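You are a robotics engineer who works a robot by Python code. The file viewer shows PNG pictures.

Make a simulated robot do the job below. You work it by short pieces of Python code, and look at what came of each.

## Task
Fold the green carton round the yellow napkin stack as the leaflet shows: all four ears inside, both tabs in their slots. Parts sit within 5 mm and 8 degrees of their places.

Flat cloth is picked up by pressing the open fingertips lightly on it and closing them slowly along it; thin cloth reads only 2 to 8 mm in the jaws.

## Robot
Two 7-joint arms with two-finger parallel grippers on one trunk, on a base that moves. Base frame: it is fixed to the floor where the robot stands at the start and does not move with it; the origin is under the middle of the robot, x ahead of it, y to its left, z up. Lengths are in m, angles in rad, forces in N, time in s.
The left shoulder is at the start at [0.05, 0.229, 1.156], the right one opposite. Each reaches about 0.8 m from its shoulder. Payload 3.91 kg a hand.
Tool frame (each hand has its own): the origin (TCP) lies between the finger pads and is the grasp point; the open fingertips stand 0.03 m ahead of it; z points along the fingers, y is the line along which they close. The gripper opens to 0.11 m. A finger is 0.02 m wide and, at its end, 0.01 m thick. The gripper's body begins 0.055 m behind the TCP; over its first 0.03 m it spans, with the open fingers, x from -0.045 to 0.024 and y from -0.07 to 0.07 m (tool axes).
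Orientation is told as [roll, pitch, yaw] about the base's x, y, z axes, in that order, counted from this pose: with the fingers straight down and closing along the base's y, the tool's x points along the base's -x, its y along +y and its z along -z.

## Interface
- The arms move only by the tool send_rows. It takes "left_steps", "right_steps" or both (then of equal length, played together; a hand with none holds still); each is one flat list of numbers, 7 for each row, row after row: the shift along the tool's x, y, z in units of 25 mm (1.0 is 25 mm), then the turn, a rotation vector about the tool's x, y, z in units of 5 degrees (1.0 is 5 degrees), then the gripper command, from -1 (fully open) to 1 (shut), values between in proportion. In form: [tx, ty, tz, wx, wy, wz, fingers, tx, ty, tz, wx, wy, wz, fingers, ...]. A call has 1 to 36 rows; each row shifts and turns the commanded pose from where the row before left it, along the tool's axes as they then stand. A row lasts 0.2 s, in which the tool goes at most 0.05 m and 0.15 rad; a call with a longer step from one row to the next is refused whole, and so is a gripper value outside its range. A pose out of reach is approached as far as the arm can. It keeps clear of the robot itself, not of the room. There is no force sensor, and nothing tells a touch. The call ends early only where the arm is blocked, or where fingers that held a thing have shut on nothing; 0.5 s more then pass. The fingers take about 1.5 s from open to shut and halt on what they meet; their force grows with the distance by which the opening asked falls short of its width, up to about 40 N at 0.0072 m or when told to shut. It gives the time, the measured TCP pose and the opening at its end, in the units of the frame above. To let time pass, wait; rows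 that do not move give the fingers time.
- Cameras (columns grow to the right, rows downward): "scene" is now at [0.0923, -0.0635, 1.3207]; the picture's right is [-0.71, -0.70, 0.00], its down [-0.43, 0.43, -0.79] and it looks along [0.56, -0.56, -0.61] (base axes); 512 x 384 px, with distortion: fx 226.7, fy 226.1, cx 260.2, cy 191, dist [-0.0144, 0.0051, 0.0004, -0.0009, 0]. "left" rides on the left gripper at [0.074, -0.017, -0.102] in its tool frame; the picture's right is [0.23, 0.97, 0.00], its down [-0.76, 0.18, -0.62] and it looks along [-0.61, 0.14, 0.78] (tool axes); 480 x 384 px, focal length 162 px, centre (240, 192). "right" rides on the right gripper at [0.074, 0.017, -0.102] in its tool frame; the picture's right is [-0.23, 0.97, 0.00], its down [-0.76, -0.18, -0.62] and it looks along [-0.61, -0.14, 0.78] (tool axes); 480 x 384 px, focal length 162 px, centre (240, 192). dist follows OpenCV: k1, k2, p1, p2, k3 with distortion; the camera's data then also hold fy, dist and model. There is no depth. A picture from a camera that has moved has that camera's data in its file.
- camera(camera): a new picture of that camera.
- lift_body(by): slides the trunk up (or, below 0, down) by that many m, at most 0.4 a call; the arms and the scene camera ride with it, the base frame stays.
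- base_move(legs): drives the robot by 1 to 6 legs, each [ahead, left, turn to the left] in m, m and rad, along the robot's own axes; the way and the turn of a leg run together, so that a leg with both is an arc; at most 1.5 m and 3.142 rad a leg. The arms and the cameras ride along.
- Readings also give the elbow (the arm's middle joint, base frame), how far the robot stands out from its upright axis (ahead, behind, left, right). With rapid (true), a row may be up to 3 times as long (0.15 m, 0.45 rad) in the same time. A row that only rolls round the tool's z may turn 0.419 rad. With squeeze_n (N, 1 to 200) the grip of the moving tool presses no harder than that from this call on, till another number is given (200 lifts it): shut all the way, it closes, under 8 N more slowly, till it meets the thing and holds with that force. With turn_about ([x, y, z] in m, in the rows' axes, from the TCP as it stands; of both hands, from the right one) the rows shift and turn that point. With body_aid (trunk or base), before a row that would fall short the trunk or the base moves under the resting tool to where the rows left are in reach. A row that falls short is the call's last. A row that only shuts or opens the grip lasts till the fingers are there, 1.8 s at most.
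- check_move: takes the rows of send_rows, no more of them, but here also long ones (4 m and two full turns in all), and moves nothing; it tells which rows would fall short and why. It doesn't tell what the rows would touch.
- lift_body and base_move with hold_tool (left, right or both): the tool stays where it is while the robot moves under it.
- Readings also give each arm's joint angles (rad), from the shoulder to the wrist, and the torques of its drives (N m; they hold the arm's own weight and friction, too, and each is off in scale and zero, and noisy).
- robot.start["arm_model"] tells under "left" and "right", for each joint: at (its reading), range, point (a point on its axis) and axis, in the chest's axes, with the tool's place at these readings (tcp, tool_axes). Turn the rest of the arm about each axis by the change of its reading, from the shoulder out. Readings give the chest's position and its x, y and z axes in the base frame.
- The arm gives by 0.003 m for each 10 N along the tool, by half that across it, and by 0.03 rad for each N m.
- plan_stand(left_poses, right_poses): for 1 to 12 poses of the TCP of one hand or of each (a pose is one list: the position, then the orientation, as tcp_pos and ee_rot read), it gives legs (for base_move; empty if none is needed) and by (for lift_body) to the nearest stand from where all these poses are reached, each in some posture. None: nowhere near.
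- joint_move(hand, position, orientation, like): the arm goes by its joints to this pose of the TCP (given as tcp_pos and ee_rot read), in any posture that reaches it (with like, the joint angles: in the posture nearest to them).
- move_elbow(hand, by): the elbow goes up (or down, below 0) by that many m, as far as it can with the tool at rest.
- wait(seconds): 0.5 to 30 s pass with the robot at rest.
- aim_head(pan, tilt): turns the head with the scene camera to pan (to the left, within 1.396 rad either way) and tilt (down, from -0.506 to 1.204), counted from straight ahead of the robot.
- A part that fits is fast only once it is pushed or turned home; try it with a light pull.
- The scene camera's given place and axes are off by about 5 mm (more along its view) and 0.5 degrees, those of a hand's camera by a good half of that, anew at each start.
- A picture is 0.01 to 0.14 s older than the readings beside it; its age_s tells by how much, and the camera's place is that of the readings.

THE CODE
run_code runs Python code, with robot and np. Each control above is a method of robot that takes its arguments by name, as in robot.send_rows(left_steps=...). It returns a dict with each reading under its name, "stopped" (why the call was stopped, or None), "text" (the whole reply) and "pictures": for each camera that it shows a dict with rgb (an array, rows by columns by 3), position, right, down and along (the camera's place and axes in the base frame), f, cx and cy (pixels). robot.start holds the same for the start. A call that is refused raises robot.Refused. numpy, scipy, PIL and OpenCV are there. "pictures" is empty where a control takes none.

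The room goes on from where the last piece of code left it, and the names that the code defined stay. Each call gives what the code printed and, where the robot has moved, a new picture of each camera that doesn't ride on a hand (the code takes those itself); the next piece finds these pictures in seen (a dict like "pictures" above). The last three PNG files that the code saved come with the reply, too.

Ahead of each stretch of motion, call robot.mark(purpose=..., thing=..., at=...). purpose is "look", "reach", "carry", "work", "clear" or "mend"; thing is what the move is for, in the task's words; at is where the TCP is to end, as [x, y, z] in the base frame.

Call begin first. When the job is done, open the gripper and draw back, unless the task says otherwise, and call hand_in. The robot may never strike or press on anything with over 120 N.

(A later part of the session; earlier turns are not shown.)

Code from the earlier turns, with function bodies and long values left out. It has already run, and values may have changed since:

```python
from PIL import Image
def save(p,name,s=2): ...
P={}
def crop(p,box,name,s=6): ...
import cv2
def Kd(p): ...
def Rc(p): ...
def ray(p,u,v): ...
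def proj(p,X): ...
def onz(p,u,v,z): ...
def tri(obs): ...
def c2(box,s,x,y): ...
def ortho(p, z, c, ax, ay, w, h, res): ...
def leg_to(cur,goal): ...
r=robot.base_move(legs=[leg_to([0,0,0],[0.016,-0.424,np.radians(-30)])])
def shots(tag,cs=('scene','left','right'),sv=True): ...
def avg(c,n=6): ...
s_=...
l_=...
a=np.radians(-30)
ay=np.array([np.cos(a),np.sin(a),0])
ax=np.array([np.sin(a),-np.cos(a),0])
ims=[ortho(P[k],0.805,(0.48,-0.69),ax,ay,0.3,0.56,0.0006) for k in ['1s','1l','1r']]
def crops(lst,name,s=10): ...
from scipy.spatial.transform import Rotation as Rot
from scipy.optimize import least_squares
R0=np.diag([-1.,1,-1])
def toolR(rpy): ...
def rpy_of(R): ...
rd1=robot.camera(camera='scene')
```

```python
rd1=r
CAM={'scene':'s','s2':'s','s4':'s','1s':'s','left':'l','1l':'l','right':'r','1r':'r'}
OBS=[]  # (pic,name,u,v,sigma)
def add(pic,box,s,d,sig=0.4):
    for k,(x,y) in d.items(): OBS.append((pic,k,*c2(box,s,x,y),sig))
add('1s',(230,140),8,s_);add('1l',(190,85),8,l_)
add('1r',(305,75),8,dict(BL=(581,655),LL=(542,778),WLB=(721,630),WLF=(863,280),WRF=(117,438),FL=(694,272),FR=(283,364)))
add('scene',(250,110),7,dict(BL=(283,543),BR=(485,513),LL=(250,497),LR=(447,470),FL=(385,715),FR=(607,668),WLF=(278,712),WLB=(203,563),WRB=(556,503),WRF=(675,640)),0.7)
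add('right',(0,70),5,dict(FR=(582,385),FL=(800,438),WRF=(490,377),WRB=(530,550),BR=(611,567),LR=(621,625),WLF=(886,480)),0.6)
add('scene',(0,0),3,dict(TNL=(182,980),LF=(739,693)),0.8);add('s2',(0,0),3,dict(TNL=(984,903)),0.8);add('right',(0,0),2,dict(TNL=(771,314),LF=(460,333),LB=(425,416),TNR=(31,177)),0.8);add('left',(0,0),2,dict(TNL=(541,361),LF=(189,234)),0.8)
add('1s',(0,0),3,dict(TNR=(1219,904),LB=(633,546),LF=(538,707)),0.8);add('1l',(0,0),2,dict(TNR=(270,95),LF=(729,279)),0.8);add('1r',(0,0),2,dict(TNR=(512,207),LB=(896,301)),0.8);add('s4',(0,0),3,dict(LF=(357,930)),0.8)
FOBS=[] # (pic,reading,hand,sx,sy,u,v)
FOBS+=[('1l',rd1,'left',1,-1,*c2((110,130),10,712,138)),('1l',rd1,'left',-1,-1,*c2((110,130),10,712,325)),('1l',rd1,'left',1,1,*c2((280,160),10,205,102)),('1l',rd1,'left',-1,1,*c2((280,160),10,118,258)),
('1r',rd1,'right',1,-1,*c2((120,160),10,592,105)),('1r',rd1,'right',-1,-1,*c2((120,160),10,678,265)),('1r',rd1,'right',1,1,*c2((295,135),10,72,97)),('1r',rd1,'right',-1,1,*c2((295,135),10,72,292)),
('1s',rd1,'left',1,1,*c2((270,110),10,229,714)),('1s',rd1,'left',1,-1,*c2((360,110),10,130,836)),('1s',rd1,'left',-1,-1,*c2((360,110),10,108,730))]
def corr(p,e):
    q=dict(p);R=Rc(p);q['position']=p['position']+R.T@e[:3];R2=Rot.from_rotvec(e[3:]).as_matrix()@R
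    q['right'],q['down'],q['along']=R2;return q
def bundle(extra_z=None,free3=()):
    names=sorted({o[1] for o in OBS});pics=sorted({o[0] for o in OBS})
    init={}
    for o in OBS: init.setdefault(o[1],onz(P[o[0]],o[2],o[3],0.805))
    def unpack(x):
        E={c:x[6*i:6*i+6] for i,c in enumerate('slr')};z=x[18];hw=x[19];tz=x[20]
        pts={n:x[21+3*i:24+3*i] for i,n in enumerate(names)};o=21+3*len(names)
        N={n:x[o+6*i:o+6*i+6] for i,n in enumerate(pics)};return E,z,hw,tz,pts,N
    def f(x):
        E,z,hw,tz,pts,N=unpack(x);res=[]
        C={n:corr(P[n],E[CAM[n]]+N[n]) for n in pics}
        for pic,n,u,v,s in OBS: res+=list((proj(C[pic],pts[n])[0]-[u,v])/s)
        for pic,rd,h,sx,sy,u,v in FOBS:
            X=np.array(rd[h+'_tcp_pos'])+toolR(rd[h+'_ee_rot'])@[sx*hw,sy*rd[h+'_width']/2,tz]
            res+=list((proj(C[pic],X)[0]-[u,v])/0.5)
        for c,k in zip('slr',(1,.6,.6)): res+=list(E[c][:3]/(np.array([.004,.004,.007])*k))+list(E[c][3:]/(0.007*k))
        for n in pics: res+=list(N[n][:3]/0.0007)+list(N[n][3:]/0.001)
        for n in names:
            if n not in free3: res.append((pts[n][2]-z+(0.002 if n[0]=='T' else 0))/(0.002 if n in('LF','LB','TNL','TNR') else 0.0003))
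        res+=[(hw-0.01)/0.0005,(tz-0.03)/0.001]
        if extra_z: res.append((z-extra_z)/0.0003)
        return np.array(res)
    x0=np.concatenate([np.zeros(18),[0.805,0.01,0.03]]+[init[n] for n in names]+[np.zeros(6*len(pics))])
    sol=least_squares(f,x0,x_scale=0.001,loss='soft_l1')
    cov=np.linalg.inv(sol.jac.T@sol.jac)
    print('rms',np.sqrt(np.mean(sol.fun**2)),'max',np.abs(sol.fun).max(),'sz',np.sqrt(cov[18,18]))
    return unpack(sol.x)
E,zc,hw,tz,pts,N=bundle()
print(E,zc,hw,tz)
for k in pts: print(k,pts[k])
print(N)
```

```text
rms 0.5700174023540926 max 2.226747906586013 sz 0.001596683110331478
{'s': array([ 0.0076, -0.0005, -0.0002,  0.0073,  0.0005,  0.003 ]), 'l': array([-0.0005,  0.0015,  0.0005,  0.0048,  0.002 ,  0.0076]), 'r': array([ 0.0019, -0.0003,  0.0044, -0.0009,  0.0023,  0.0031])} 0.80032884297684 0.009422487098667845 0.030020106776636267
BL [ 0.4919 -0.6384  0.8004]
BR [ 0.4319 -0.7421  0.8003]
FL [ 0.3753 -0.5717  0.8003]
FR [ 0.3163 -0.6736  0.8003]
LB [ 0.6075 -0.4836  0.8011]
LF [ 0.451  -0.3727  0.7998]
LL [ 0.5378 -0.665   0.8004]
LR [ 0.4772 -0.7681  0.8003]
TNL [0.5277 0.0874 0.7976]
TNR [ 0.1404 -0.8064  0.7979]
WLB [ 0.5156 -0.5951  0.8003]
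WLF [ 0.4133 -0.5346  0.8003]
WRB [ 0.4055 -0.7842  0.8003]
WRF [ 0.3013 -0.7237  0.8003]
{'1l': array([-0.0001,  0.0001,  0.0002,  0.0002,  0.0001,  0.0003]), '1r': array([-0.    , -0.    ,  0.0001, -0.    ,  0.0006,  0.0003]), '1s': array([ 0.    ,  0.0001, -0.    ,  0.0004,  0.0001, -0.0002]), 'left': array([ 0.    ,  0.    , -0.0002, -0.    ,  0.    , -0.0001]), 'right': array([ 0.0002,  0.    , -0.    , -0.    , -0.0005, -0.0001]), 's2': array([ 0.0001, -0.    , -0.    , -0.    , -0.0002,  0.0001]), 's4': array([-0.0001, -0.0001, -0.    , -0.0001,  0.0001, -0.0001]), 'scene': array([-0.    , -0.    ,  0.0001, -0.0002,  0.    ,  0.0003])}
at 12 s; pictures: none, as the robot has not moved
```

```python
WA=np.radians(-30.2);WO=np.array([0.4089,-0.6594,0.798]);WR=Rot.from_euler('z',WA).as_matrix()
def w2b(X): return np.array(X,float)@WR.T+WO
def b2w(X): return (np.array(X,float)-WO)@WR
def cw(p,c):
    q=corr(p,E[c]);q['position']=b2w(q['position'])
    for k in('right','down','along'): q[k]=q[k]@WR
    return q
def C(n): return cw(P[n],CAM.get(n,n[-1]))
for k in pts: print(k,b2w(pts[k]))
s1=C('1s')
b1=onz(s1,*c2((40,90),8,1255,552),0);b2=onz(s1,*c2((40,90),8,1354,405),0);b3=onz(s1,*c2((40,90),8,1140,540),0)
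print('stack bottom',b1,b2,b3,np.linalg.norm(b1-b2))
for h in(0.035,0.04,0.045,0.05): print(h,onz(s1,*c2((40,90),8,1232,480),h),onz(s1,*c2((40,90),8,1337,322),h),onz(s1,*c2((40,90),8,1142,294),h))
print('wall',onz(s1,640/3,392/3,0),onz(s1,860/3,406/3,0),onz(C('scene'),945/3,427/3,0))
print('leaf top right',tri([(s1,*c2((40,90),8,1137,162)),(C('s4'),*c2((0,0),3,186,600))]))
print('leaf 3',tri([(s1,*c2((40,90),8,692,237)),(C('scene'),*c2((70,120),8,953,225)),(C('left'),*c2((0,0),2,126,505)),(C('1l'),*c2((0,0),2,873,524))]))
print('leaf N',tri([(s1,*c2((40,90),8,545,92)),(C('scene'),*c2((70,120),8,802,141)),(C('1l'),*c2((0,0),2,914,563))]))
print('leaf bl',onz(C('scene'),296/3,752/3,0))
print('robot',b2w([0.0116,-0.4267,0]),b2w(rd1['left_tcp_pos']),b2w(rd1['right_tcp_pos']),s1['position'])
def grid(p,z,c,w,h,res,step=0.01,g=0.8):
    im=ortho(p,z,c,(0,-1,0),(1,0,0),w,h,res);im=(255*(im/255.)**g).astype(np.uint8);ny,nx=im.shape[:2]
    for v in np.arange(np.ceil((c[1]-w/2)/step),np.floor((c[1]+w/2)/step)+1)*step:
        u=int(round(nx/2-(v-c[1])/res));cv2.line(im,(u,0),(u,8),(255,255,255),1)
        if round(v/step)%2==0: cv2.putText(im,'%d'%round(v*1000),(u-12,22),0,0.4,(255,255,0),1)
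        for v2 in np.arange(np.ceil((c[0]-h/2)/step),np.floor((c[0]+h/2)/step)+1)*step:
            cv2.circle(im,(u,int(round(ny/2-(v2-c[0])/res))),1 if (round(v/step)%2==0 and round(v2/step)%2==0) else 0,(255,255,255),-1)
    for v in np.arange(np.ceil((c[0]-h/2)/step),np.floor((c[0]+h/2)/step)+1)*step:
        u=int(round(ny/2-(v-c[0])/res))
        if round(v/step)%2==0: cv2.putText(im,'%d'%round(v*1000),(2,u+4),0,0.4,(255,255,0),1)
    return im
Image.fromarray(np.hstack([grid(C(k),0.0023,(0.09,0),0.26,0.46,0.0004) for k in('1s','1l')])).save('a.png')
```

```text
BL [0.0612 0.0599 0.0024]
BR [ 0.0615 -0.0599  0.0023]
FL [-0.0731  0.059   0.0023]
FR [-0.0729 -0.0588  0.0023]
LB [0.0832 0.2518 0.0031]
LF [-0.1078  0.2689  0.0018]
LL [0.1143 0.06   0.0024]
LR [ 0.1137 -0.0596  0.0023]
TNL [-0.273   0.7052 -0.0004]
TNR [-0.1581 -0.2621 -0.0001]
WLB [0.0599 0.1093 0.0023]
WLF [-0.059   0.11    0.0023]
WRB [ 0.0599 -0.1096  0.0023]
WRF [-0.0607 -0.1097  0.0023]
stack bottom [0.1778 0.3364 0.    ] [0.2828 0.3306 0.    ] [0.1754 0.3871 0.    ] 0.10512741579334776
0.035 [0.1814 0.3399 0.035 ] [0.2958 0.3371 0.035 ] [0.2991 0.4322 0.035 ]
0.04 [0.1758 0.3365 0.04  ] [0.289  0.3336 0.04  ] [0.2922 0.4277 0.04  ]
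0.045 [0.1702 0.333  0.045 ] [0.2821 0.3302 0.045 ] [0.2854 0.4232 0.045 ]
0.05 [0.1646 0.3295 0.05  ] [0.2753 0.3267 0.05  ] [0.2785 0.4188 0.05  ]
wall [0.3433 0.3343 0.    ] [0.37   0.0551 0.    ] [ 0.4021 -0.2088  0.    ]
leaf top right (array([0.0536, 0.2625, 0.2564]), [0.0008108037901880051, 0.0008108037901879913])
leaf 3 (array([0.0326, 0.3944, 0.2305]), [0.0014079199939852991, 0.0015426809830762815, 0.0018917815529335565, 0.0011723795176487252])
leaf N (array([0.0513, 0.4379, 0.2576]), [0.0013156420019279267, 0.0004515853731393098, 0.0012013536321562842])
leaf bl [-0.0747  0.6839  0.    ]
robot [-0.4604  0.0013 -0.798 ] [-0.1099 -0.046   0.2981] [-0.1716 -0.3002  0.3453] [-0.3487  0.0111  0.5063]
at 12 s; pictures: a.png
```

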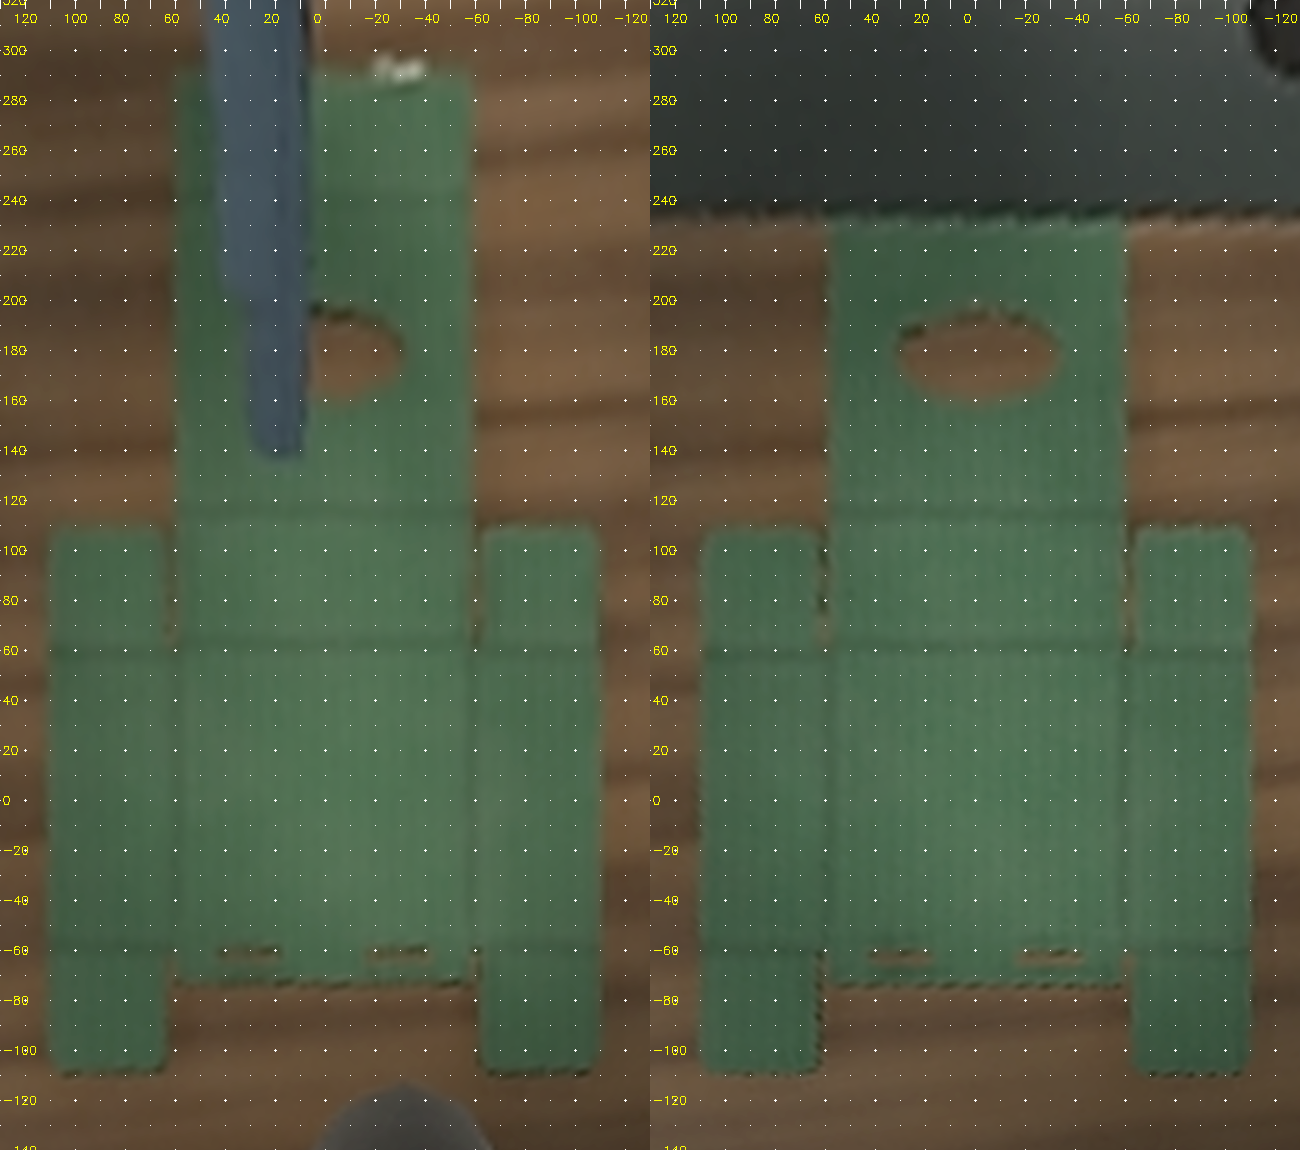

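```python
AM=robot.start['arm_model']
def fk(h,q):
    m=AM[h];R=np.eye(3);t=np.zeros(3);ps=[];axs=[]
    for i in range(7):
        p=np.array(m['point'][i]);a=np.array(m['axis'][i]);a=a/np.linalg.norm(a)
        ps.append(R@p+t);axs.append(R@a)
        Ri=Rot.from_rotvec(a*(q[i]-m['at'][i])).as_matrix()
        t=t+R@(p-Ri@p);R=R@Ri
    return R@np.array(m['tcp'])+t,R@np.array(m['tool_axes']).T,np.array(ps),np.array(axs)
def jac(h,q):
    p,R,ps,axs=fk(h,q);return np.vstack([np.cross(axs,p-ps).T,axs.T])
def ik(h,q,p,R,it=30):
    q=np.array(q,float);rg=np.array(AM[h]['range'])
    for i in range(it):
        p0,R0_,ps,axs=fk(h,q);e=np.r_[p-p0,Rot.from_matrix(R@R0_.T).as_rotvec()*0.3]
        if np.linalg.norm(e)<1e-5:break
        J=np.vstack([np.cross(axs,p0-ps).T,axs.T*0.3]);dq=J.T@np.linalg.solve(J@J.T+1e-4*np.eye(6),e)
        q=np.clip(q+dq*min(1,0.3/np.abs(dq).max()),rg[:,0],rg[:,1])
    return q,np.linalg.norm(e)
def Rx(d):return Rot.from_euler('x',d,degrees=True).as_matrix()
def Ry(d):return Rot.from_euler('y',d,degrees=True).as_matrix()
def Rz(d):return Rot.from_euler('z',d,degrees=True).as_matrix()
def g_of(w): return float(np.clip(1-2*w/0.11,-1,1))
CMD={};RD={}
def meas(h): return b2w(RD[h+'_tcp_pos']),WR.T@toolR(RD[h+'_ee_rot'])
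def sync(r,hs=('left','right')):
    RD.update(r)
    for h in hs: CMD[h]=(*meas(h),CMD[h][2] if h in CMD else 0.11)
sync(rd1)
from scipy.spatial.transform import Slerp
from scipy.ndimage import gaussian_filter1d
def path(start,wps,v=0.18,w=0.6,blend=0.15,n=None):
    # wps: (p,R,width[,speed]); returns one pose per row, corners rounded, eased ends
    ps=[start]+list(wps);T=[0]
    for a,b in zip(ps[:-1],ps[1:]):
        vv=b[3] if len(b)>3 else v
        T.append(T[-1]+max(np.linalg.norm(np.array(b[0])-a[0])/vv,Rot.from_matrix(a[1].T@b[1]).magnitude()/w,abs(b[2]-a[2])/0.075,0.02))
    T=np.array(T);dt=0.005;pad=2*blend
    t=np.arange(-pad,T[-1]+pad+dt,dt);tc=np.clip(t,0,T[-1])
    X=np.array([np.interp(tc,T,[a[0][i] for a in ps]) for i in range(3)]+[np.interp(tc,T,[a[2] for a in ps])]).T
    Q=Slerp(T,Rot.from_matrix([a[1] for a in ps]))(tc).as_quat()
    for i in range(1,len(Q)):
        if Q[i]@Q[i-1]<0:Q[i]=-Q[i]
    Z=np.hstack([X,Q])
    if blend>0: Z=gaussian_filter1d(Z,blend/dt,axis=0,mode='nearest',truncate=2)
    m=int(np.ceil((t[-1]-t[0])/0.2-0.05));m=max(m,n or 1)
    out=[]
    for i in np.round(np.linspace(0,len(t)-1,m+1)[1:]).astype(int): out.append((Z[i,:3],Rot.from_quat(Z[i,4:]).as_matrix(),Z[i,3]))
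    out[-1]=(np.array(ps[-1][0],float),ps[-1][1],ps[-1][2]);return out
def rows_of(start,ps):
    rows=[];a=start
    for b in ps:
        rows+=list(a[1].T@(b[0]-a[0])/0.025)+list(np.degrees(Rot.from_matrix(a[1].T@b[1]).as_rotvec())/5)+[g_of(b[2])];a=b
    return [float(x) for x in rows]
def report(hs=('left','right')):
    for h in hs:
        p,R=meas(h);print(h,'tcp',(p*1000).round(1),'err mm',((p-CMD[h][0])*1000).round(1),'rot err deg',np.degrees(Rot.from_matrix(R@CMD[h][1].T).as_rotvec()).round(2),'w',RD[h+'_width'],'elbow',b2w(RD[h+'_elbow']).round(3));print('   q',RD[h+'_joint angles'],'tau',RD[h+'_joint torques'])
def go(left=None,right=None,quiet=False,**kw):
    D={h:list(p) for h,p in(('left',left),('right',right)) if p}
    n=max(len(p) for p in D.values())
    for h in D: D[h]+=[D[h][-1]]*(n-len(D[h]))
    for i in range(0,n,36):
        r=robot.send_rows(**{h+'_steps':rows_of(CMD[h],D[h][i:i+36]) for h in D},**kw);RD.update(r)
        for h in D: CMD[h]=D[h][i:i+36][-1]
        if r['stopped']:
            print('STOPPED',r['stopped']);report(D.keys());raise RuntimeError(r['text'])
    if not quiet: print('t',r['t'],'rows',n);report(D.keys())
    return r
def mark(purpose,thing,p): robot.mark(purpose=purpose,thing=thing,at=[float(x) for x in w2b(p)])
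def chest():
    return b2w(RD['chest position']),WR.T@np.array(RD['chest axes']).T
def sim(h,ps,ch=None,q=None,every=3):
    cp,cR=ch or chest();q=RD[h+'_joint angles'] if q is None else q
    for i,(p,R,w) in enumerate(ps):
        q,e=ik(h,q,cR.T@(p-cp),cR.T@R);J=fk(h,q)[2]@cR.T+cp
        if i%every==0 or i==len(ps)-1 or e>1e-3: print(i,p.round(3),'q',q.round(2),'e %.4f'%e,'elb',J[3].round(3),'wr',J[5].round(3))
    return q
ch=(np.array([-0.41,0.05,0.3585]),Rz(55))
st=(ch[0]+ch[1]@[0.2871,-0.302,-0.0139],Rz(55)@R0,0.11)
Rg=Rz(-3)@Rx(25)@Rz(-90)@R0
print(Rg)
ps=path(st,[((0.17,0.13,0.28),Rx(10)@Rz(-30)@R0,0.11),((0.225,0.31,0.16),Rg,0.11),((0.233,0.385,0.035),Rg,0.11)])
sim('right',ps,ch);
print(robot.check_move(right_steps=[0,0,1,0,0,0,-1]))
```

```text
[[ 0.0474  0.9986  0.0221]
 [ 0.9051 -0.0523  0.422 ]
 [ 0.4226  0.     -0.9063]]
0 [0.003 0.112 0.344] q [-0.09  1.96  0.6   2.23 -0.95  1.7  -2.3 ] e 0.0000 elb [ 0.054 -0.18   0.484] wr [0.003 0.112 0.534]
3 [0.035 0.116 0.332] q [-0.08  1.9   0.52  2.16 -1.03  1.69 -2.11] e 0.0000 elb [ 0.059 -0.185  0.467] wr [0.04  0.11  0.522]
6 [0.076 0.12  0.316] q [-0.08  1.85  0.43  2.07 -1.12  1.65 -1.88] e 0.0000 elb [ 0.063 -0.189  0.45 ] wr [0.082 0.106 0.505]
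9 [0.116 0.124 0.301] q [-0.09  1.82  0.37  1.97 -1.19  1.6  -1.65] e 0.0000 elb [ 0.066 -0.19   0.44 ] wr [0.122 0.101 0.489]
12 [0.157 0.129 0.285] q [-0.14  1.82  0.32  1.87 -1.23  1.51 -1.41] e 0.0000 elb [ 0.068 -0.187  0.439] wr [0.159 0.098 0.472]
15 [0.182 0.168 0.254] q [-0.38  1.95  0.36  1.75 -1.14  1.26 -1.15] e 0.0000 elb [ 0.076 -0.154  0.463] wr [0.186 0.125 0.439]
18 [0.199 0.226 0.216] q [-0.66  2.09  0.43  1.62 -1.01  0.99 -0.88] e 0.0000 elb [ 0.088 -0.1    0.475] wr [0.204 0.167 0.397]
21 [0.217 0.283 0.178] q [-0.9   2.23  0.49  1.47 -0.88  0.78 -0.62] e 0.0000 elb [ 0.097 -0.042  0.468] wr [0.217 0.209 0.353]
24 [0.228 0.339 0.111] q [-1.15  2.42  0.51  1.24 -0.65  0.61 -0.6 ] e 0.0115 elb [0.097 0.032 0.44 ] wr [0.225 0.26  0.291]
25 [0.23  0.358 0.08 ] q [-1.15  2.56  0.38  1.14 -0.33  0.55 -0.79] e 0.0587 elb [0.083 0.068 0.448] wr [0.229 0.282 0.295]
26 [0.232 0.374 0.053] q [-1.15  2.57  0.34  1.06 -0.17  0.53 -0.9 ] e 0.1157 elb [0.082 0.07  0.449] wr [0.249 0.276 0.306]
27 [0.233 0.383 0.038] q [-1.15  2.57  0.34  1.02 -0.11  0.52 -0.93] e 0.1493 elb [0.083 0.07  0.448] wr [0.257 0.274 0.314]
28 [0.233 0.385 0.035] q [-1.15  2.57  0.34  1.02 -0.1   0.52 -0.94] e 0.1549 elb [0.083 0.069 0.448] wr [0.258 0.274 0.315]
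{'stopped': None, 'text': 'every row is in reach', 'every row is in reach': '', 'pictures': {}}
at 12 s; pictures: scene
```

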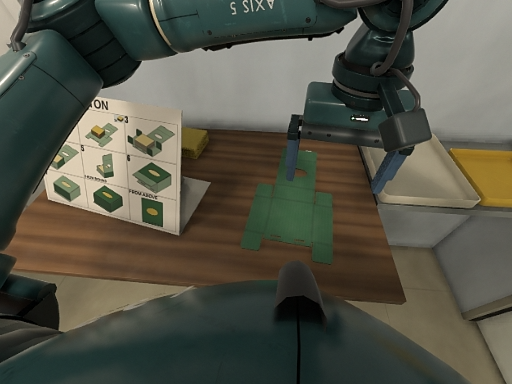

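```python
def ik_el(h,q,p,R,ez,ch=None):
    cp,cR=ch or chest();rg=np.array(AM[h]['range']);pp=cR.T@(np.array(p)-cp);RR=cR.T@R
    def f(q):
        p0,R_,ps,_=fk(h,q);return np.r_[pp-p0,0.3*Rot.from_matrix(RR@R_.T).as_rotvec(),0.1*(ps[3][2]+cp[2]-ez)]
    s=least_squares(f,np.clip(q,rg[:,0]+.01,rg[:,1]-.01),bounds=(rg[:,0],rg[:,1]));return s.x,np.linalg.norm(s.fun[:6]),fk(h,s.x)[2]@cR.T+cp
for hd,xy in((55,(-0.41,0.05)),(45,(-0.40,0.08)),(40,(-0.40,0.10))):
  ch=(np.array([*xy,0.3585]),Rz(hd))
  for ez in(0.3,0.35):
    q,e,J=ik_el('right',[1.3,0.5,1.2,1.0,-1,0.8,-0.8],(0.233,0.385,0.035),Rg,ez,ch);print(hd,q.round(2),round(e,4),J[1].round(3),J[3].round(3),J[5].round(3))
ch=(np.array([-0.40,0.08,0.3585]),Rz(45))
Rp=Rx(15)@Rz(-90)@R0
qp,e,J=ik_el('right',[0.8,1.0,1.0,1.6,-1,1.2,-0.8],(0.20,0.2,0.2),Rp,0.31,ch);print(qp,e,J[3],J[5])
q0=np.array(RD['right_joint angles'])
for s in np.linspace(0,1,9):
    p,R,J,_=fk('right',q0+(qp-q0)*s);print((ch[1]@p+ch[0]).round(3),(ch[1]@R[:,2]).round(2),(ch[1]@J[3]+ch[0]).round(3),(ch[1]@J[5]+ch[0]).round(3))
ps=path((np.array((0.2,0.2,0.2)),Rp,0.11),[((0.225,0.32,0.15),Rg,0.11),((0.233,0.385,0.035),Rg,0.11)]);sim('right',ps,ch,qp,2);
```

```text
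55 [ 1.34  0.71 -1.69  0.9  -1.35  0.85 -0.45] 0.0 [-0.194 -0.04   0.358] [0.097 0.051 0.3  ] [0.229 0.305 0.207]
55 [ 1.59  0.62 -2.29  0.9  -0.78  0.66 -0.61] 0.0 [-0.194 -0.04   0.358] [0.094 0.077 0.35 ] [0.229 0.305 0.207]
45 [ 1.38  0.49 -1.76  0.81 -1.28  0.86 -0.52] 0.0 [-0.203 -0.047  0.358] [0.084 0.058 0.3  ] [0.229 0.305 0.207]
45 [ 1.59  0.38 -2.39  0.81 -0.6   0.67 -0.72] 0.0 [-0.203 -0.047  0.358] [0.077 0.088 0.35 ] [0.229 0.305 0.207]
40 [ 1.39  0.38 -1.79  0.74 -1.22  0.87 -0.59] 0.0 [-0.214 -0.043  0.358] [0.07  0.067 0.3  ] [0.229 0.305 0.207]
40 [ 1.6   0.26 -2.5   0.74 -0.41  0.69 -0.83] 0.0 [-0.214 -0.043  0.358] [0.061 0.1   0.35 ] [0.229 0.305 0.207]
[ 1.207   1.0656 -0.9956  1.6218 -1.6596  1.5787 -0.2908] 4.1696560357967044e-11 [ 0.0949 -0.1211  0.31  ] [0.2    0.1508 0.3835]
[0.017 0.07  0.345] [-0.  0. -1.] [ 0.016 -0.227  0.485] [0.017 0.07  0.535]
[0.057 0.061 0.34 ] [-0.01  0.11 -0.99] [ 0.015 -0.248  0.452] [0.06  0.039 0.529]
[0.094 0.055 0.326] [-0.03  0.21 -0.98] [ 0.017 -0.258  0.417] [0.099 0.015 0.512]
[0.125 0.057 0.305] [-0.04  0.28 -0.96] [ 0.025 -0.257  0.382] [0.133 0.003 0.487]
[0.15  0.069 0.279] [-0.06  0.33 -0.94] [ 0.036 -0.245  0.35 ] [0.162 0.006 0.458]
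[0.17  0.091 0.252] [-0.07  0.35 -0.93] [ 0.05  -0.224  0.326] [0.183 0.025 0.429]
[0.183 0.123 0.228] [-0.08  0.34 -0.94] [ 0.066 -0.195  0.31 ] [0.197 0.058 0.406]
[0.192 0.161 0.21 ] [-0.06  0.31 -0.95] [ 0.082 -0.159  0.304] [0.203 0.102 0.39 ]
[0.2 0.2 0.2] [ 0.    0.26 -0.97] [ 0.095 -0.121  0.31 ] [0.2   0.151 0.384]
0 [0.201 0.203 0.199] q [ 1.21  1.06 -1.    1.62 -1.66  1.57 -0.29] e 0.0000 elb [ 0.095 -0.119  0.309] wr [0.2   0.153 0.382]
2 [0.209 0.243 0.182] q [ 1.19  0.96 -1.01  1.52 -1.71  1.49 -0.29] e 0.0000 elb [ 0.099 -0.09   0.298] wr [0.208 0.183 0.362]
4 [0.221 0.304 0.154] q [ 1.18  0.8  -1.03  1.34 -1.77  1.36 -0.31] e 0.0000 elb [ 0.098 -0.044  0.281] wr [0.218 0.228 0.329]
6 [0.228 0.345 0.105] q [ 1.15  0.66 -1.06  1.14 -1.82  1.24 -0.37] e 0.0000 elb [ 0.09  -0.004  0.263] wr [0.224 0.265 0.278]
8 [0.232 0.376 0.05 ] q [ 1.12  0.51 -1.08  0.9  -1.84  1.13 -0.48] e 0.0000 elb [0.074 0.039 0.246] wr [0.228 0.296 0.222]
10 [0.233 0.385 0.035] q [ 1.12  0.45 -1.08  0.81 -1.84  1.1  -0.52] e 0.0000 elb [0.067 0.054 0.242] wr [0.229 0.305 0.207]
at 12 s; pictures: none, as the robot has not moved
```

```python
def stand(x,y,hd,**kw):
    g=w2b([x,y,0]);r=robot.base_move(legs=[leg_to(RD['robot x, y, heading'],[g[0],g[1],WA+np.radians(hd)])],**kw);sync(r)
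    c=r['robot x, y, heading'];print('stand',b2w([c[0],c[1],0])[:2],np.degrees(c[2]-WA),r['stopped'],r['t']);return r
def jmove(h,p,R,like):
    r=robot.joint_move(hand=h,position=[float(x) for x in w2b(p)],orientation=[float(x) for x in rpy_of(WR@R)],like=[float(x) for x in like]);RD.update(r);CMD[h]=(np.array(p,float),R,CMD[h][2]);print(r['stopped'],r['t']);report([h]);return r
mark("reach","yellow napkin stack",(0.2,0.2,0.2))
robot.aim_head(pan=0,tilt=0.85)
stand(-0.40,0.08,45)
if not RD['stopped']:
    jmove('right',(0.2,0.2,0.2),Rp,qp)
def look(tag,cs=('scene','left','right'),n=4):
    for c in cs: P[tag+c[0]]=avg(c,n)
    P[tag+'_rd']=dict(RD)
look('2');save(P['2s'],'a.png',2);save(P['2r'],'b.png',3)
```

```text
stand [-0.3985  0.078 ] 44.695832216809826 None 16.2
None 19.5
right tcp [200.2 201.2 199.3] err mm [ 0.2  1.2 -0.7] rot err deg [0.24 0.17 0.15] w 0.1103 elbow [ 0.094 -0.121  0.307]
   q [1.201, 1.058, -0.986, 1.621, -1.662, 1.585, -0.29] tau [11.52, 3.0, 6.25, 1.38, 0.13, -0.13, -0.02]
at 19 s; pictures: scene, a.png, b.png
```

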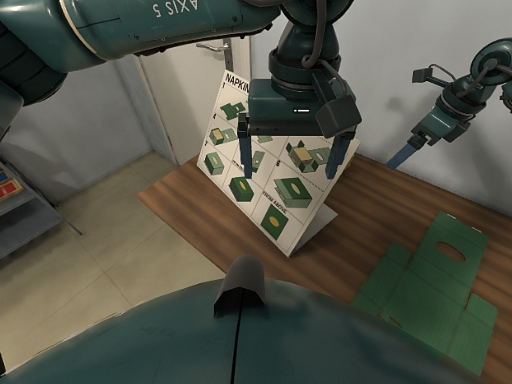

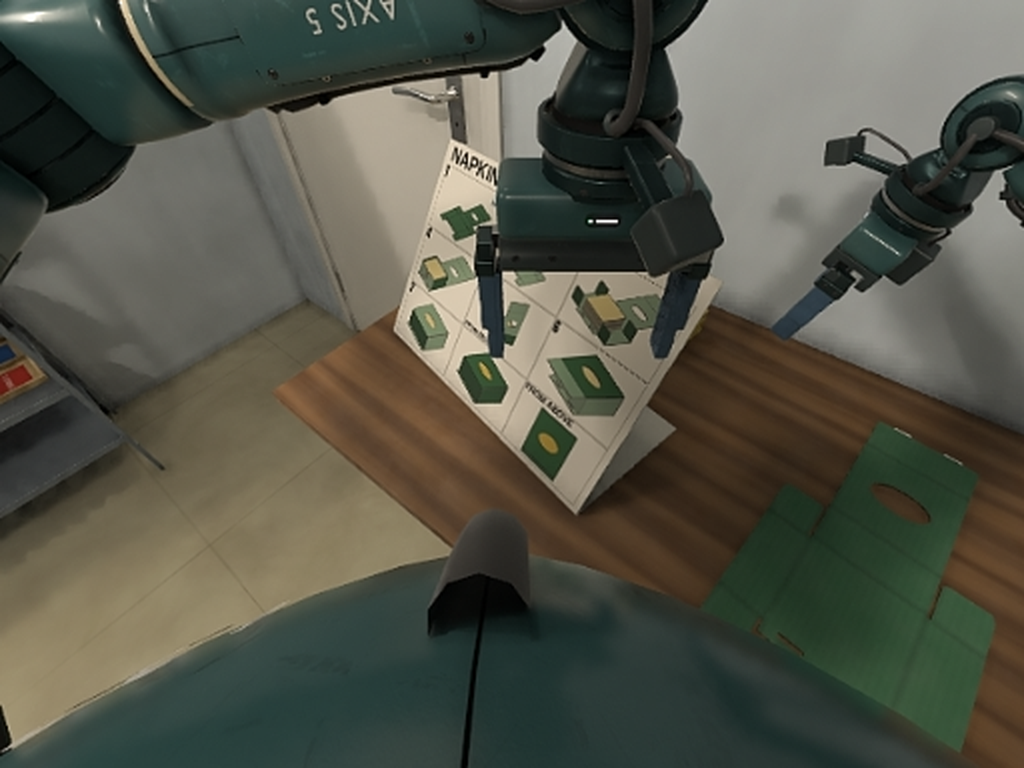

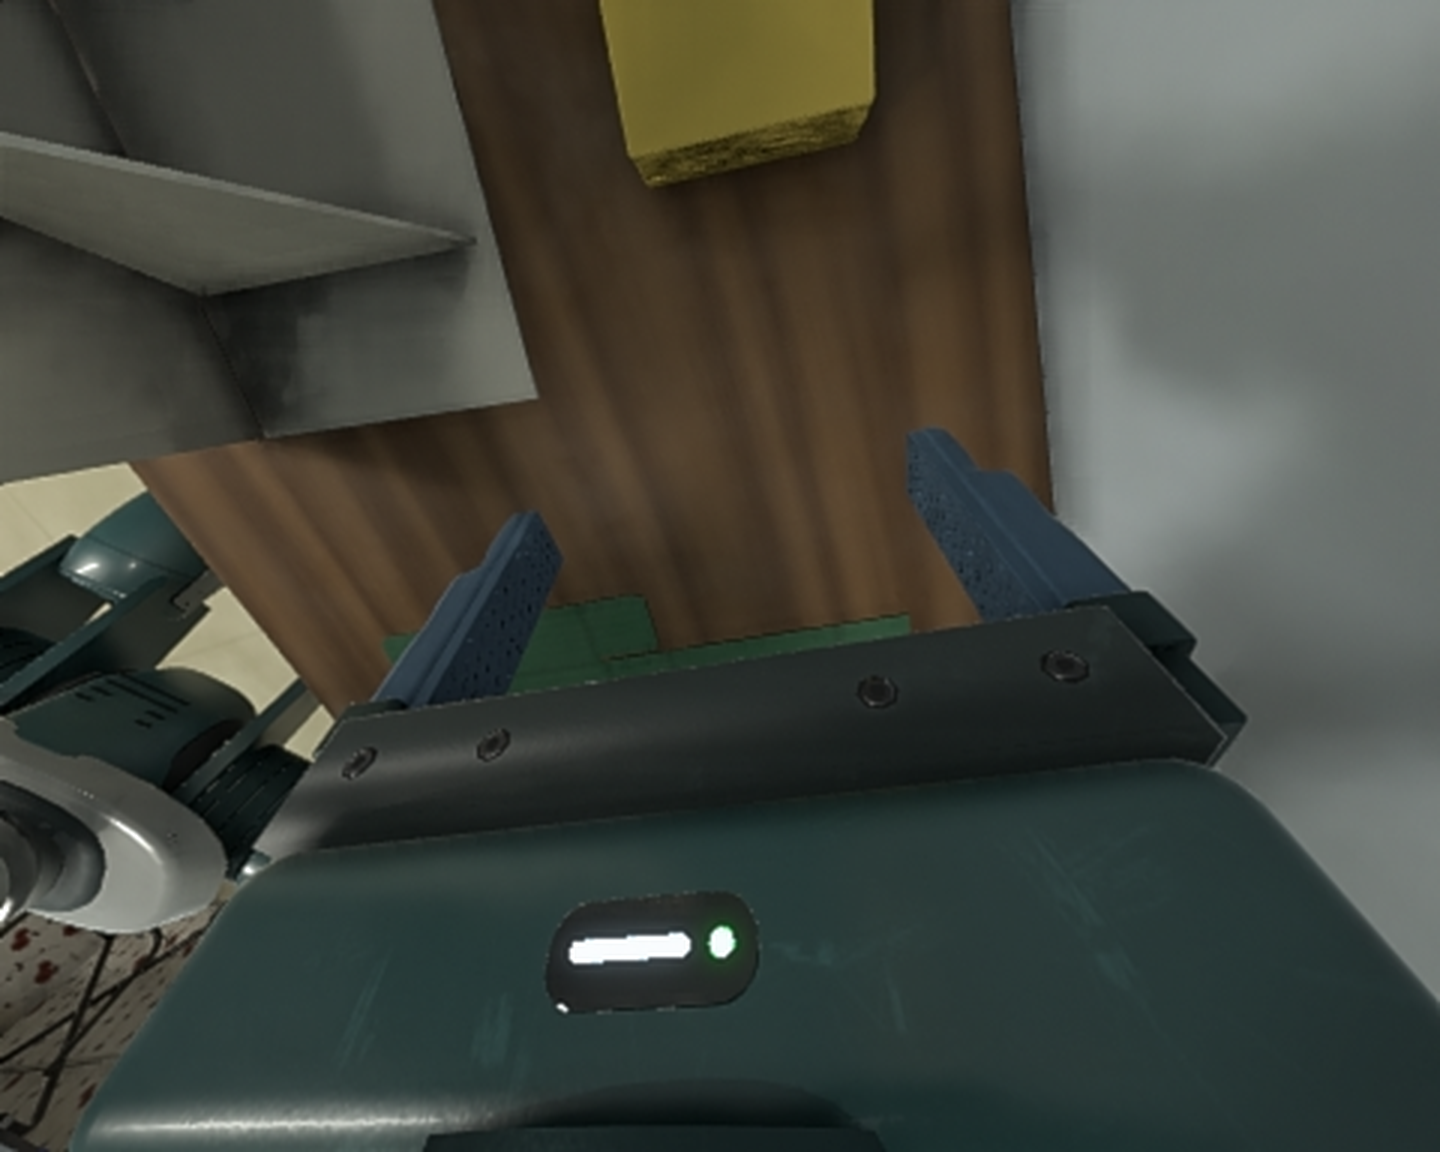

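```python
r2=C('2r')
crops([(P['2r'],(190,0,310,70))],'a.png',12)
f3=lambda x,y:c2((0,0),3,x,y)
a_,b_=onz(r2,*f3(648,187),0),onz(r2,*f3(859,139),0);print(a_,b_,np.linalg.norm(a_-b_))
for h in(0.035,0.04,0.045):
    a_,b_=onz(r2,*f3(631,157),h),onz(r2,*f3(876,99),h);print(h,a_,b_,np.linalg.norm(a_-b_),onz(r2,*f3(600,0),h),onz(r2,*f3(873,0),h))
print(tri([(r2,*f3(631,157)),(s1,*c2((40,90),8,1232,480))]),tri([(r2,*f3(876,99)),(s1,*c2((40,90),8,1337,322))]))
print('LB',onz(r2,*f3(539,399),0.002),'wall',onz(r2,*f3(1010,0),0),onz(r2,*f3(1053,500),0), 'corner',onz(r2,*f3(909,613),0.002))
Image.fromarray(grid(C('2s'),0.0023,(0.14,0),0.26,0.34,0.0003)).save('b.png')
```

```text
[0.1798 0.3379 0.    ] [0.289  0.3316 0.    ] 0.10938191836908913
0.035 [0.1795 0.3399 0.035 ] [0.2898 0.3335 0.035 ] 0.1104245419077175 [0.1819 0.393  0.035 ] [0.2915 0.3649 0.035 ]
0.04 [0.1802 0.3382 0.04  ] [0.2885 0.3319 0.04  ] 0.10845706731700372 [0.1825 0.3903 0.04  ] [0.2902 0.3627 0.04  ]
0.045 [0.1809 0.3364 0.045 ] [0.2872 0.3303 0.045 ] 0.10648959272628995 [0.1832 0.3876 0.045 ] [0.2889 0.3605 0.045 ]
(array([0.1798, 0.3392, 0.0365]), [0.00021816260297864118, 0.00021816260297863004]) (array([0.2882, 0.3325, 0.0406]), [0.000731388027619759, 0.0007313880276196119])
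LB [0.084  0.2509 0.002 ] wall [ 0.36   0.365 -0.   ] [0.3877 0.1229 0.    ] corner [0.2942 0.0591 0.002 ]
at 19 s; pictures: a.png, b.png
```

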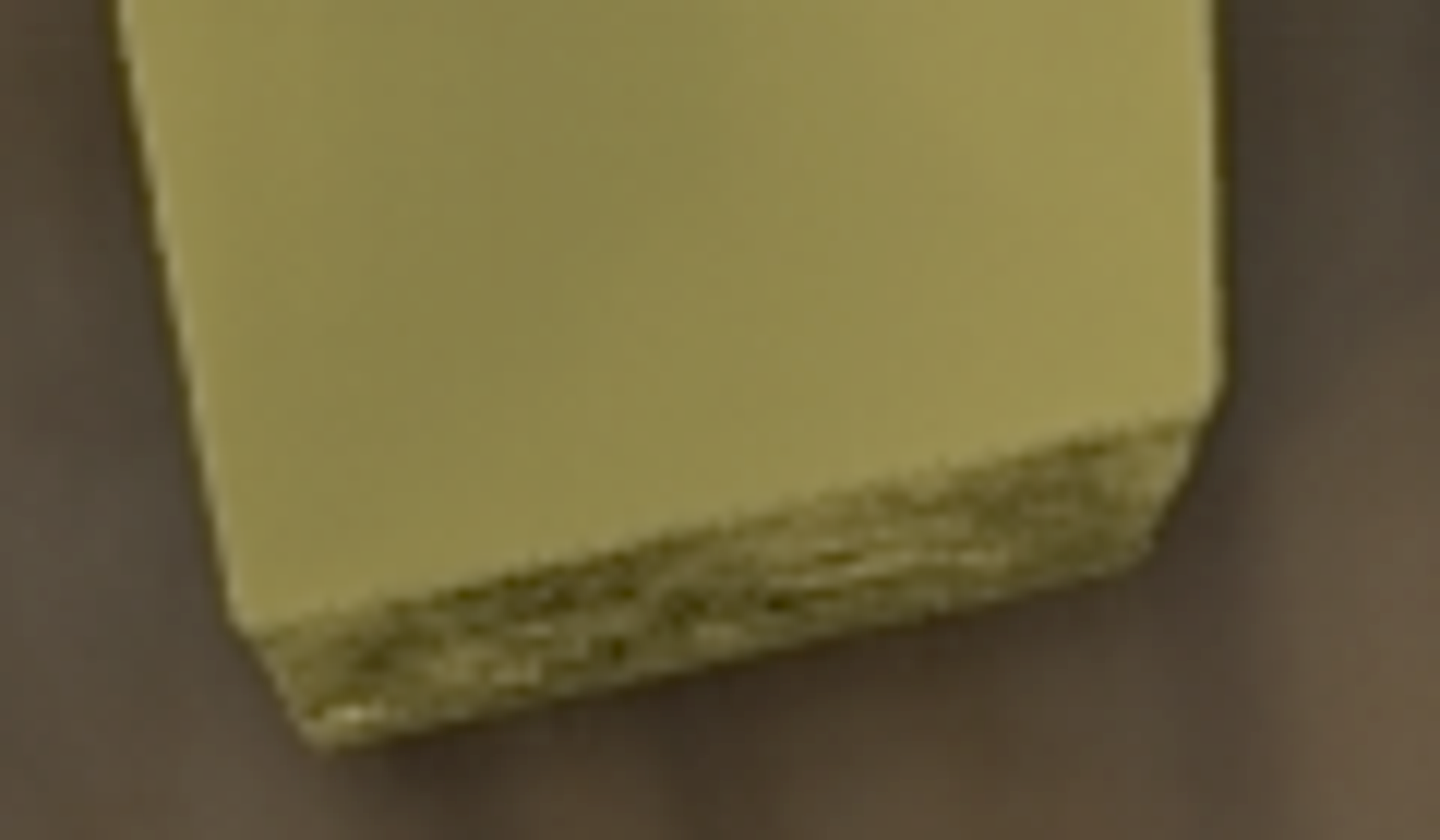

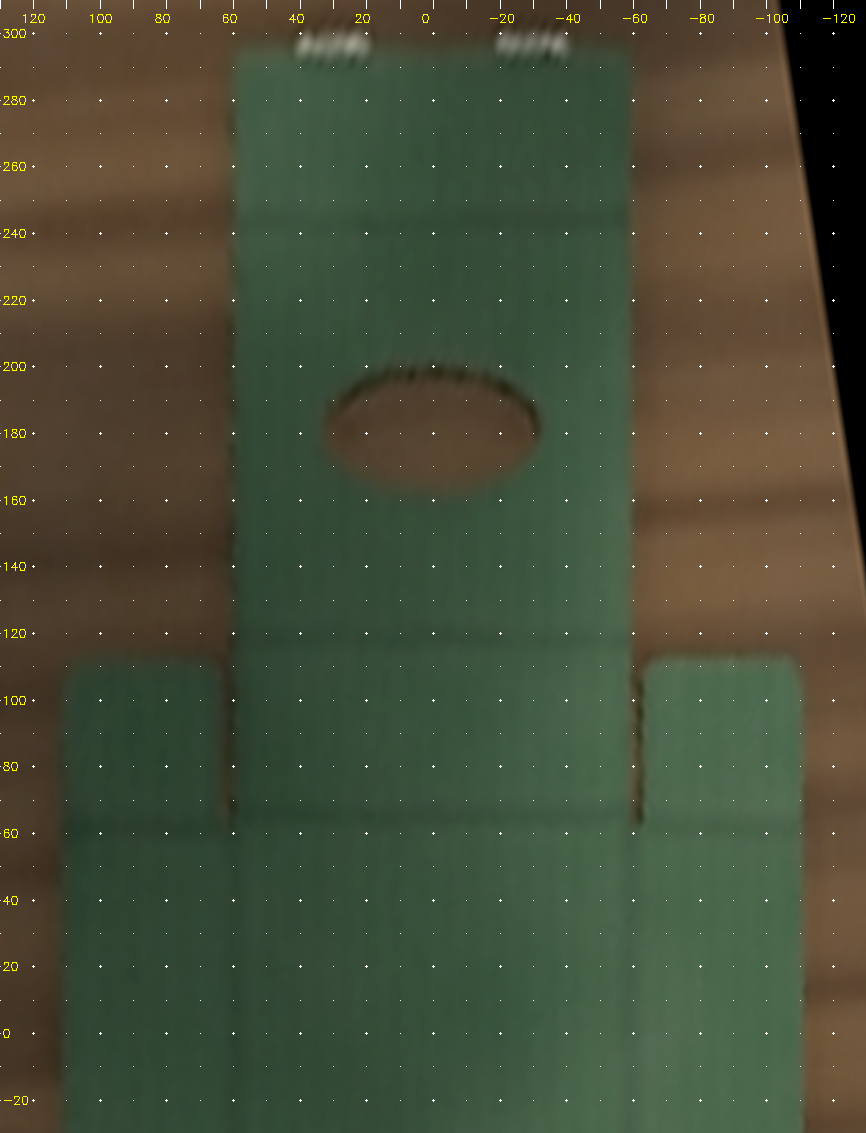

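```python
Rg=Rz(-3.3)@Rx(22)@Rz(-90)@R0
ps=path(CMD['right'],[((0.234,0.345,0.125),Rg,0.11)],v=0.15)
print(robot.check_move(right_steps=rows_of(CMD['right'],ps))['text'])
mark("reach","yellow napkin stack",ps[-1][0]);go(right=ps)
look('3',('scene','right'));save(P['3r'],'b.png',3)
```

```text
every row is in reach
t 21.7 rows 9
right tcp [234.7 346.  125.3] err mm [0.7 1.  0.3] rot err deg [-0.12 -0.15  0.02] w 0.1103 elbow [0.092 0.01  0.275]
   q [1.206, 0.625, -1.059, 1.103, -1.836, 1.328, -0.363] tau [15.37, 2.22, 5.1, 3.26, 0.02, -0.3, 0.05]
at 22 s; pictures: scene, b.png
```

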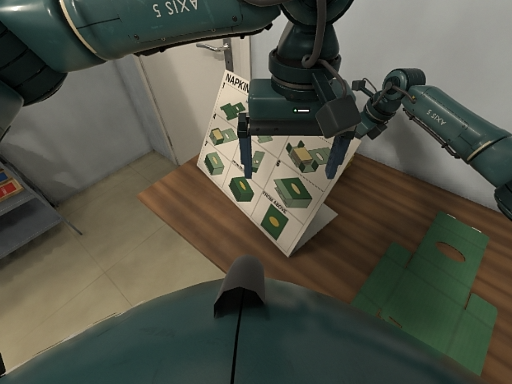

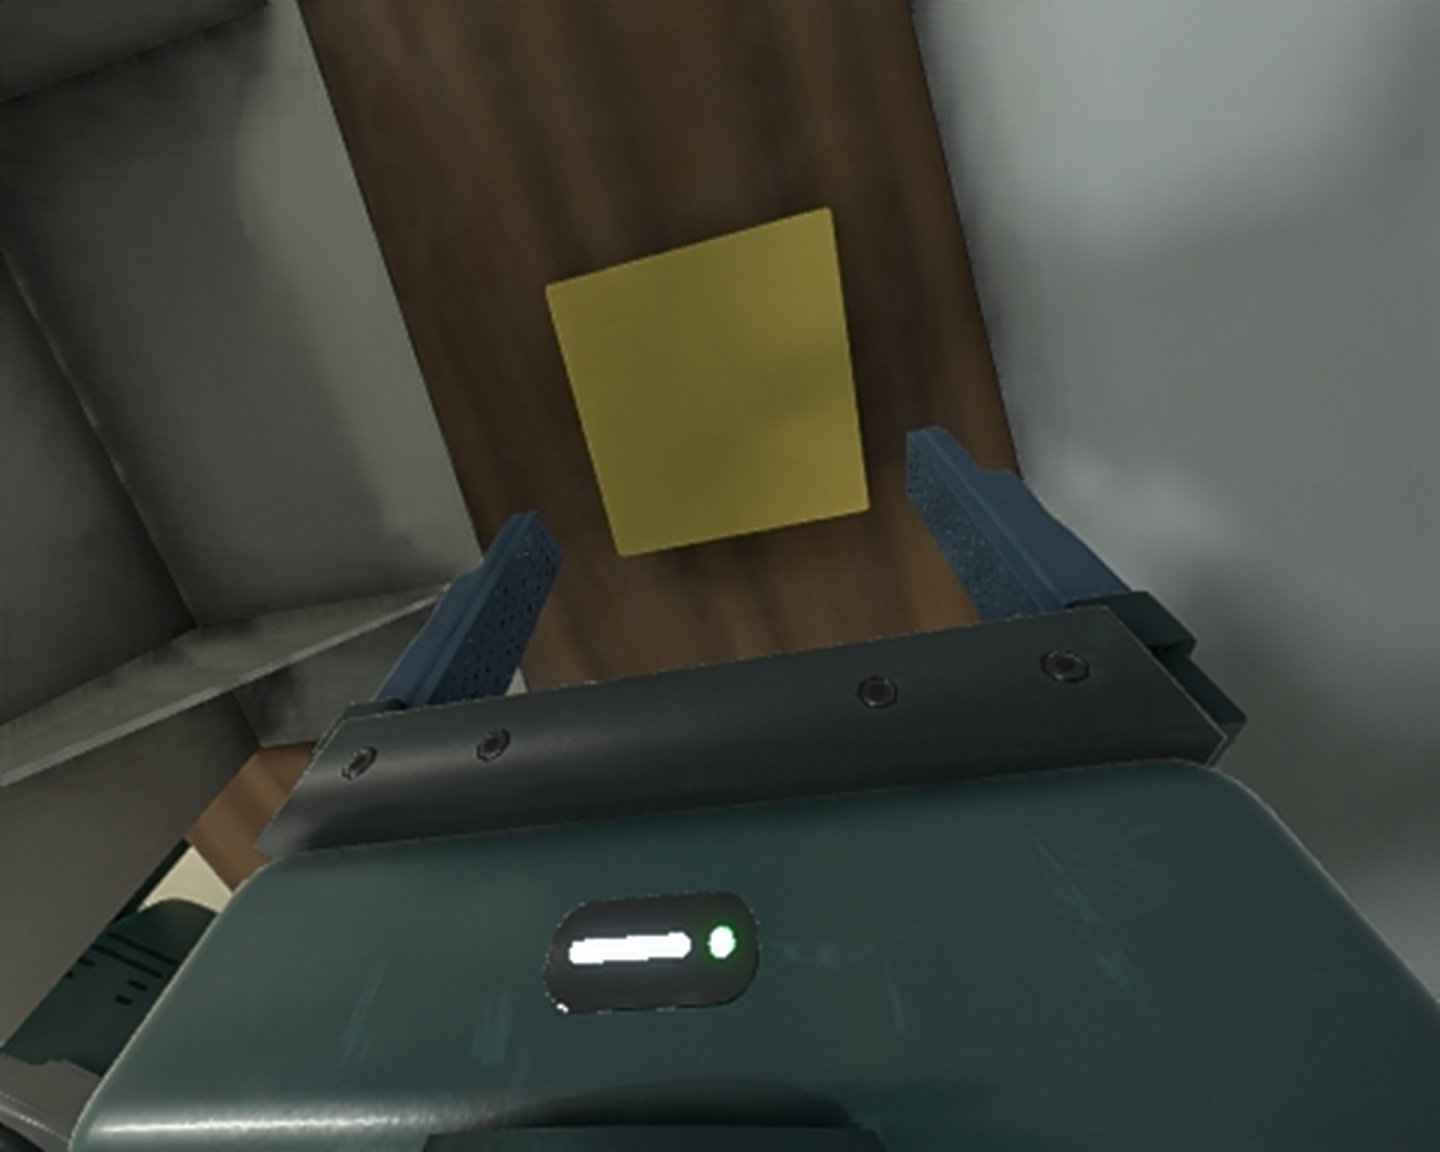

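```python
from scipy.ndimage import map_coordinates
def edge_fit(p,a,b,ch=None,hw=3,fr=(0.1,0.9),n=30):
    im=p['rgb'].astype(float);g=im@np.array(ch if ch is not None else [.3,.59,.11])
    a=np.array(a,float);b=np.array(b,float);d=(b-a)/np.linalg.norm(b-a);nn=np.array([-d[1],d[0]]);t=np.arange(-hw,hw+.01,0.1);Q=[]
    for s in np.linspace(*fr,n):
        c=a+(b-a)*s;X=c+t[:,None]*nn;v=map_coordinates(g,[X[:,1],X[:,0]],order=3,mode='nearest');dv=np.abs(np.gradient(gaussian_filter1d(v,3)))
        w=np.clip(dv-0.5*dv.max(),0,None);Q.append(c+nn*(w@t/w.sum()))
    Q=np.array(Q);m=Q.mean(0);vt=np.linalg.svd(Q-m)[2];return np.r_[vt[1],-vt[1]@m]
def quad(p,cs,**k):
    ls=[edge_fit(p,cs[i],cs[(i+1)%4],**k) for i in range(4)]
    out=[]
    for i in range(4):
        x=np.cross(ls[i-1],ls[i]);out.append(x[:2]/x[2])
    return np.array(out)
r3=C('3r');q3=quad(r3,[f3(621,556),f3(869,509),f3(830,206),f3(546,286)]);print(q3)
for h in(0.038,0.04,0.042):
    X=np.array([onz(r3,*u,h) for u in q3]);print(h,X[:,:2].ravel(),np.linalg.norm(X-np.roll(X,-1,0),axis=1),X.mean(0))
ls=[edge_fit(r2,f3(600,0),f3(631,157)),edge_fit(r2,f3(631,157),f3(876,99),hw=2),edge_fit(r2,f3(876,99),f3(873,0))]
ua=np.cross(ls[0],ls[1]);ua=ua[:2]/ua[2];ub=np.cross(ls[1],ls[2]);ub=ub[:2]/ub[2]
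A,B=tri([(r2,*ua),(r3,*q3[0])]),tri([(r2,*ub),(r3,*q3[1])]);print(A,B,np.linalg.norm(A[0]-B[0]))
```

```text
[[205.9081 185.3701]
 [289.4125 169.4925]
 [276.4115  68.0574]
 [180.6149  95.084 ]]
0.038 [0.1775 0.3366 0.287  0.3299 0.2936 0.4396 0.1838 0.4461] [0.1098 0.1099 0.11   0.1097] [0.2355 0.388  0.038 ]
0.04 [0.1782 0.3369 0.2867 0.3303 0.2932 0.439  0.1845 0.4453] [0.1087 0.1088 0.1089 0.1086] [0.2356 0.3879 0.04  ]
0.042 [0.1789 0.3373 0.2864 0.3308 0.2928 0.4383 0.1851 0.4446] [0.1076 0.1078 0.1079 0.1075] [0.2358 0.3877 0.042 ]
(array([0.1789, 0.3371, 0.0415]), [0.000153022083329895, 0.00015302208332985885]) (array([0.2867, 0.3308, 0.0424]), [0.000379747586516967, 0.0003797475865169162]) 0.10793895410218855
at 22 s; pictures: none, as the robot has not moved
```

```python
SC=np.array([0.2358,0.3877,0]);SR=Rz(-3.4)
Rg=SR@Rx(22)@Rz(-90)@R0;Rg5=SR@Ry(-5)@Rx(22)@Rz(-90)@R0
def at(pt,R,loc): return np.array(pt,float)-R@np.array(loc,float)
pg=SC+SR@[0,-0.005,0.0378]
cn=(-0.01,-0.055,0.03)
cg=SR.T@(pg+Rg@cn-SC);print(cg)
p1=at(SC+SR@[-0.057,cg[1]-0.006,0.037],Rg5,cn)
print('other corner',SR.T@(p1+Rg5@(-0.01,0.055,0.03)-SC))
ps=path(CMD['right'],[(p1+[0,-0.004,0.015],Rg5,0.11,0.1),(p1,Rg5,0.11,0.04)])
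mark("reach","yellow napkin stack",pg);go(right=ps)
look('4',('right',));r4=C('4r');crops([(r4,(140,60,340,250))],'a.png',6)
X=np.array([SC+SR@[a*0.054,b*0.054,0.042] for a,b in((-1,-1),(1,-1),(1,1),(-1,1))]);print(proj(r4,X))
```

```text
[-0.055  -0.003   0.0062]
other corner [ 0.0526 -0.009   0.0466]
t 23.7 rows 8
right tcp [230.5 376.2  73.5] err mm [ 0.3 -0.8  0.3] rot err deg [-0.03 -0.05  0.15] w 0.1103 elbow [0.082 0.037 0.256]
   q [1.161, 0.52, -1.119, 1.002, -1.944, 1.183, -0.361] tau [16.1, 1.02, 4.86, 3.06, -0.02, -0.29, 0.05]
[[201.035  227.2072]
 [306.0523 207.2981]
 [293.3551  85.5875]
 [166.8794 115.4359]]
at 24 s; pictures: scene, a.png
```

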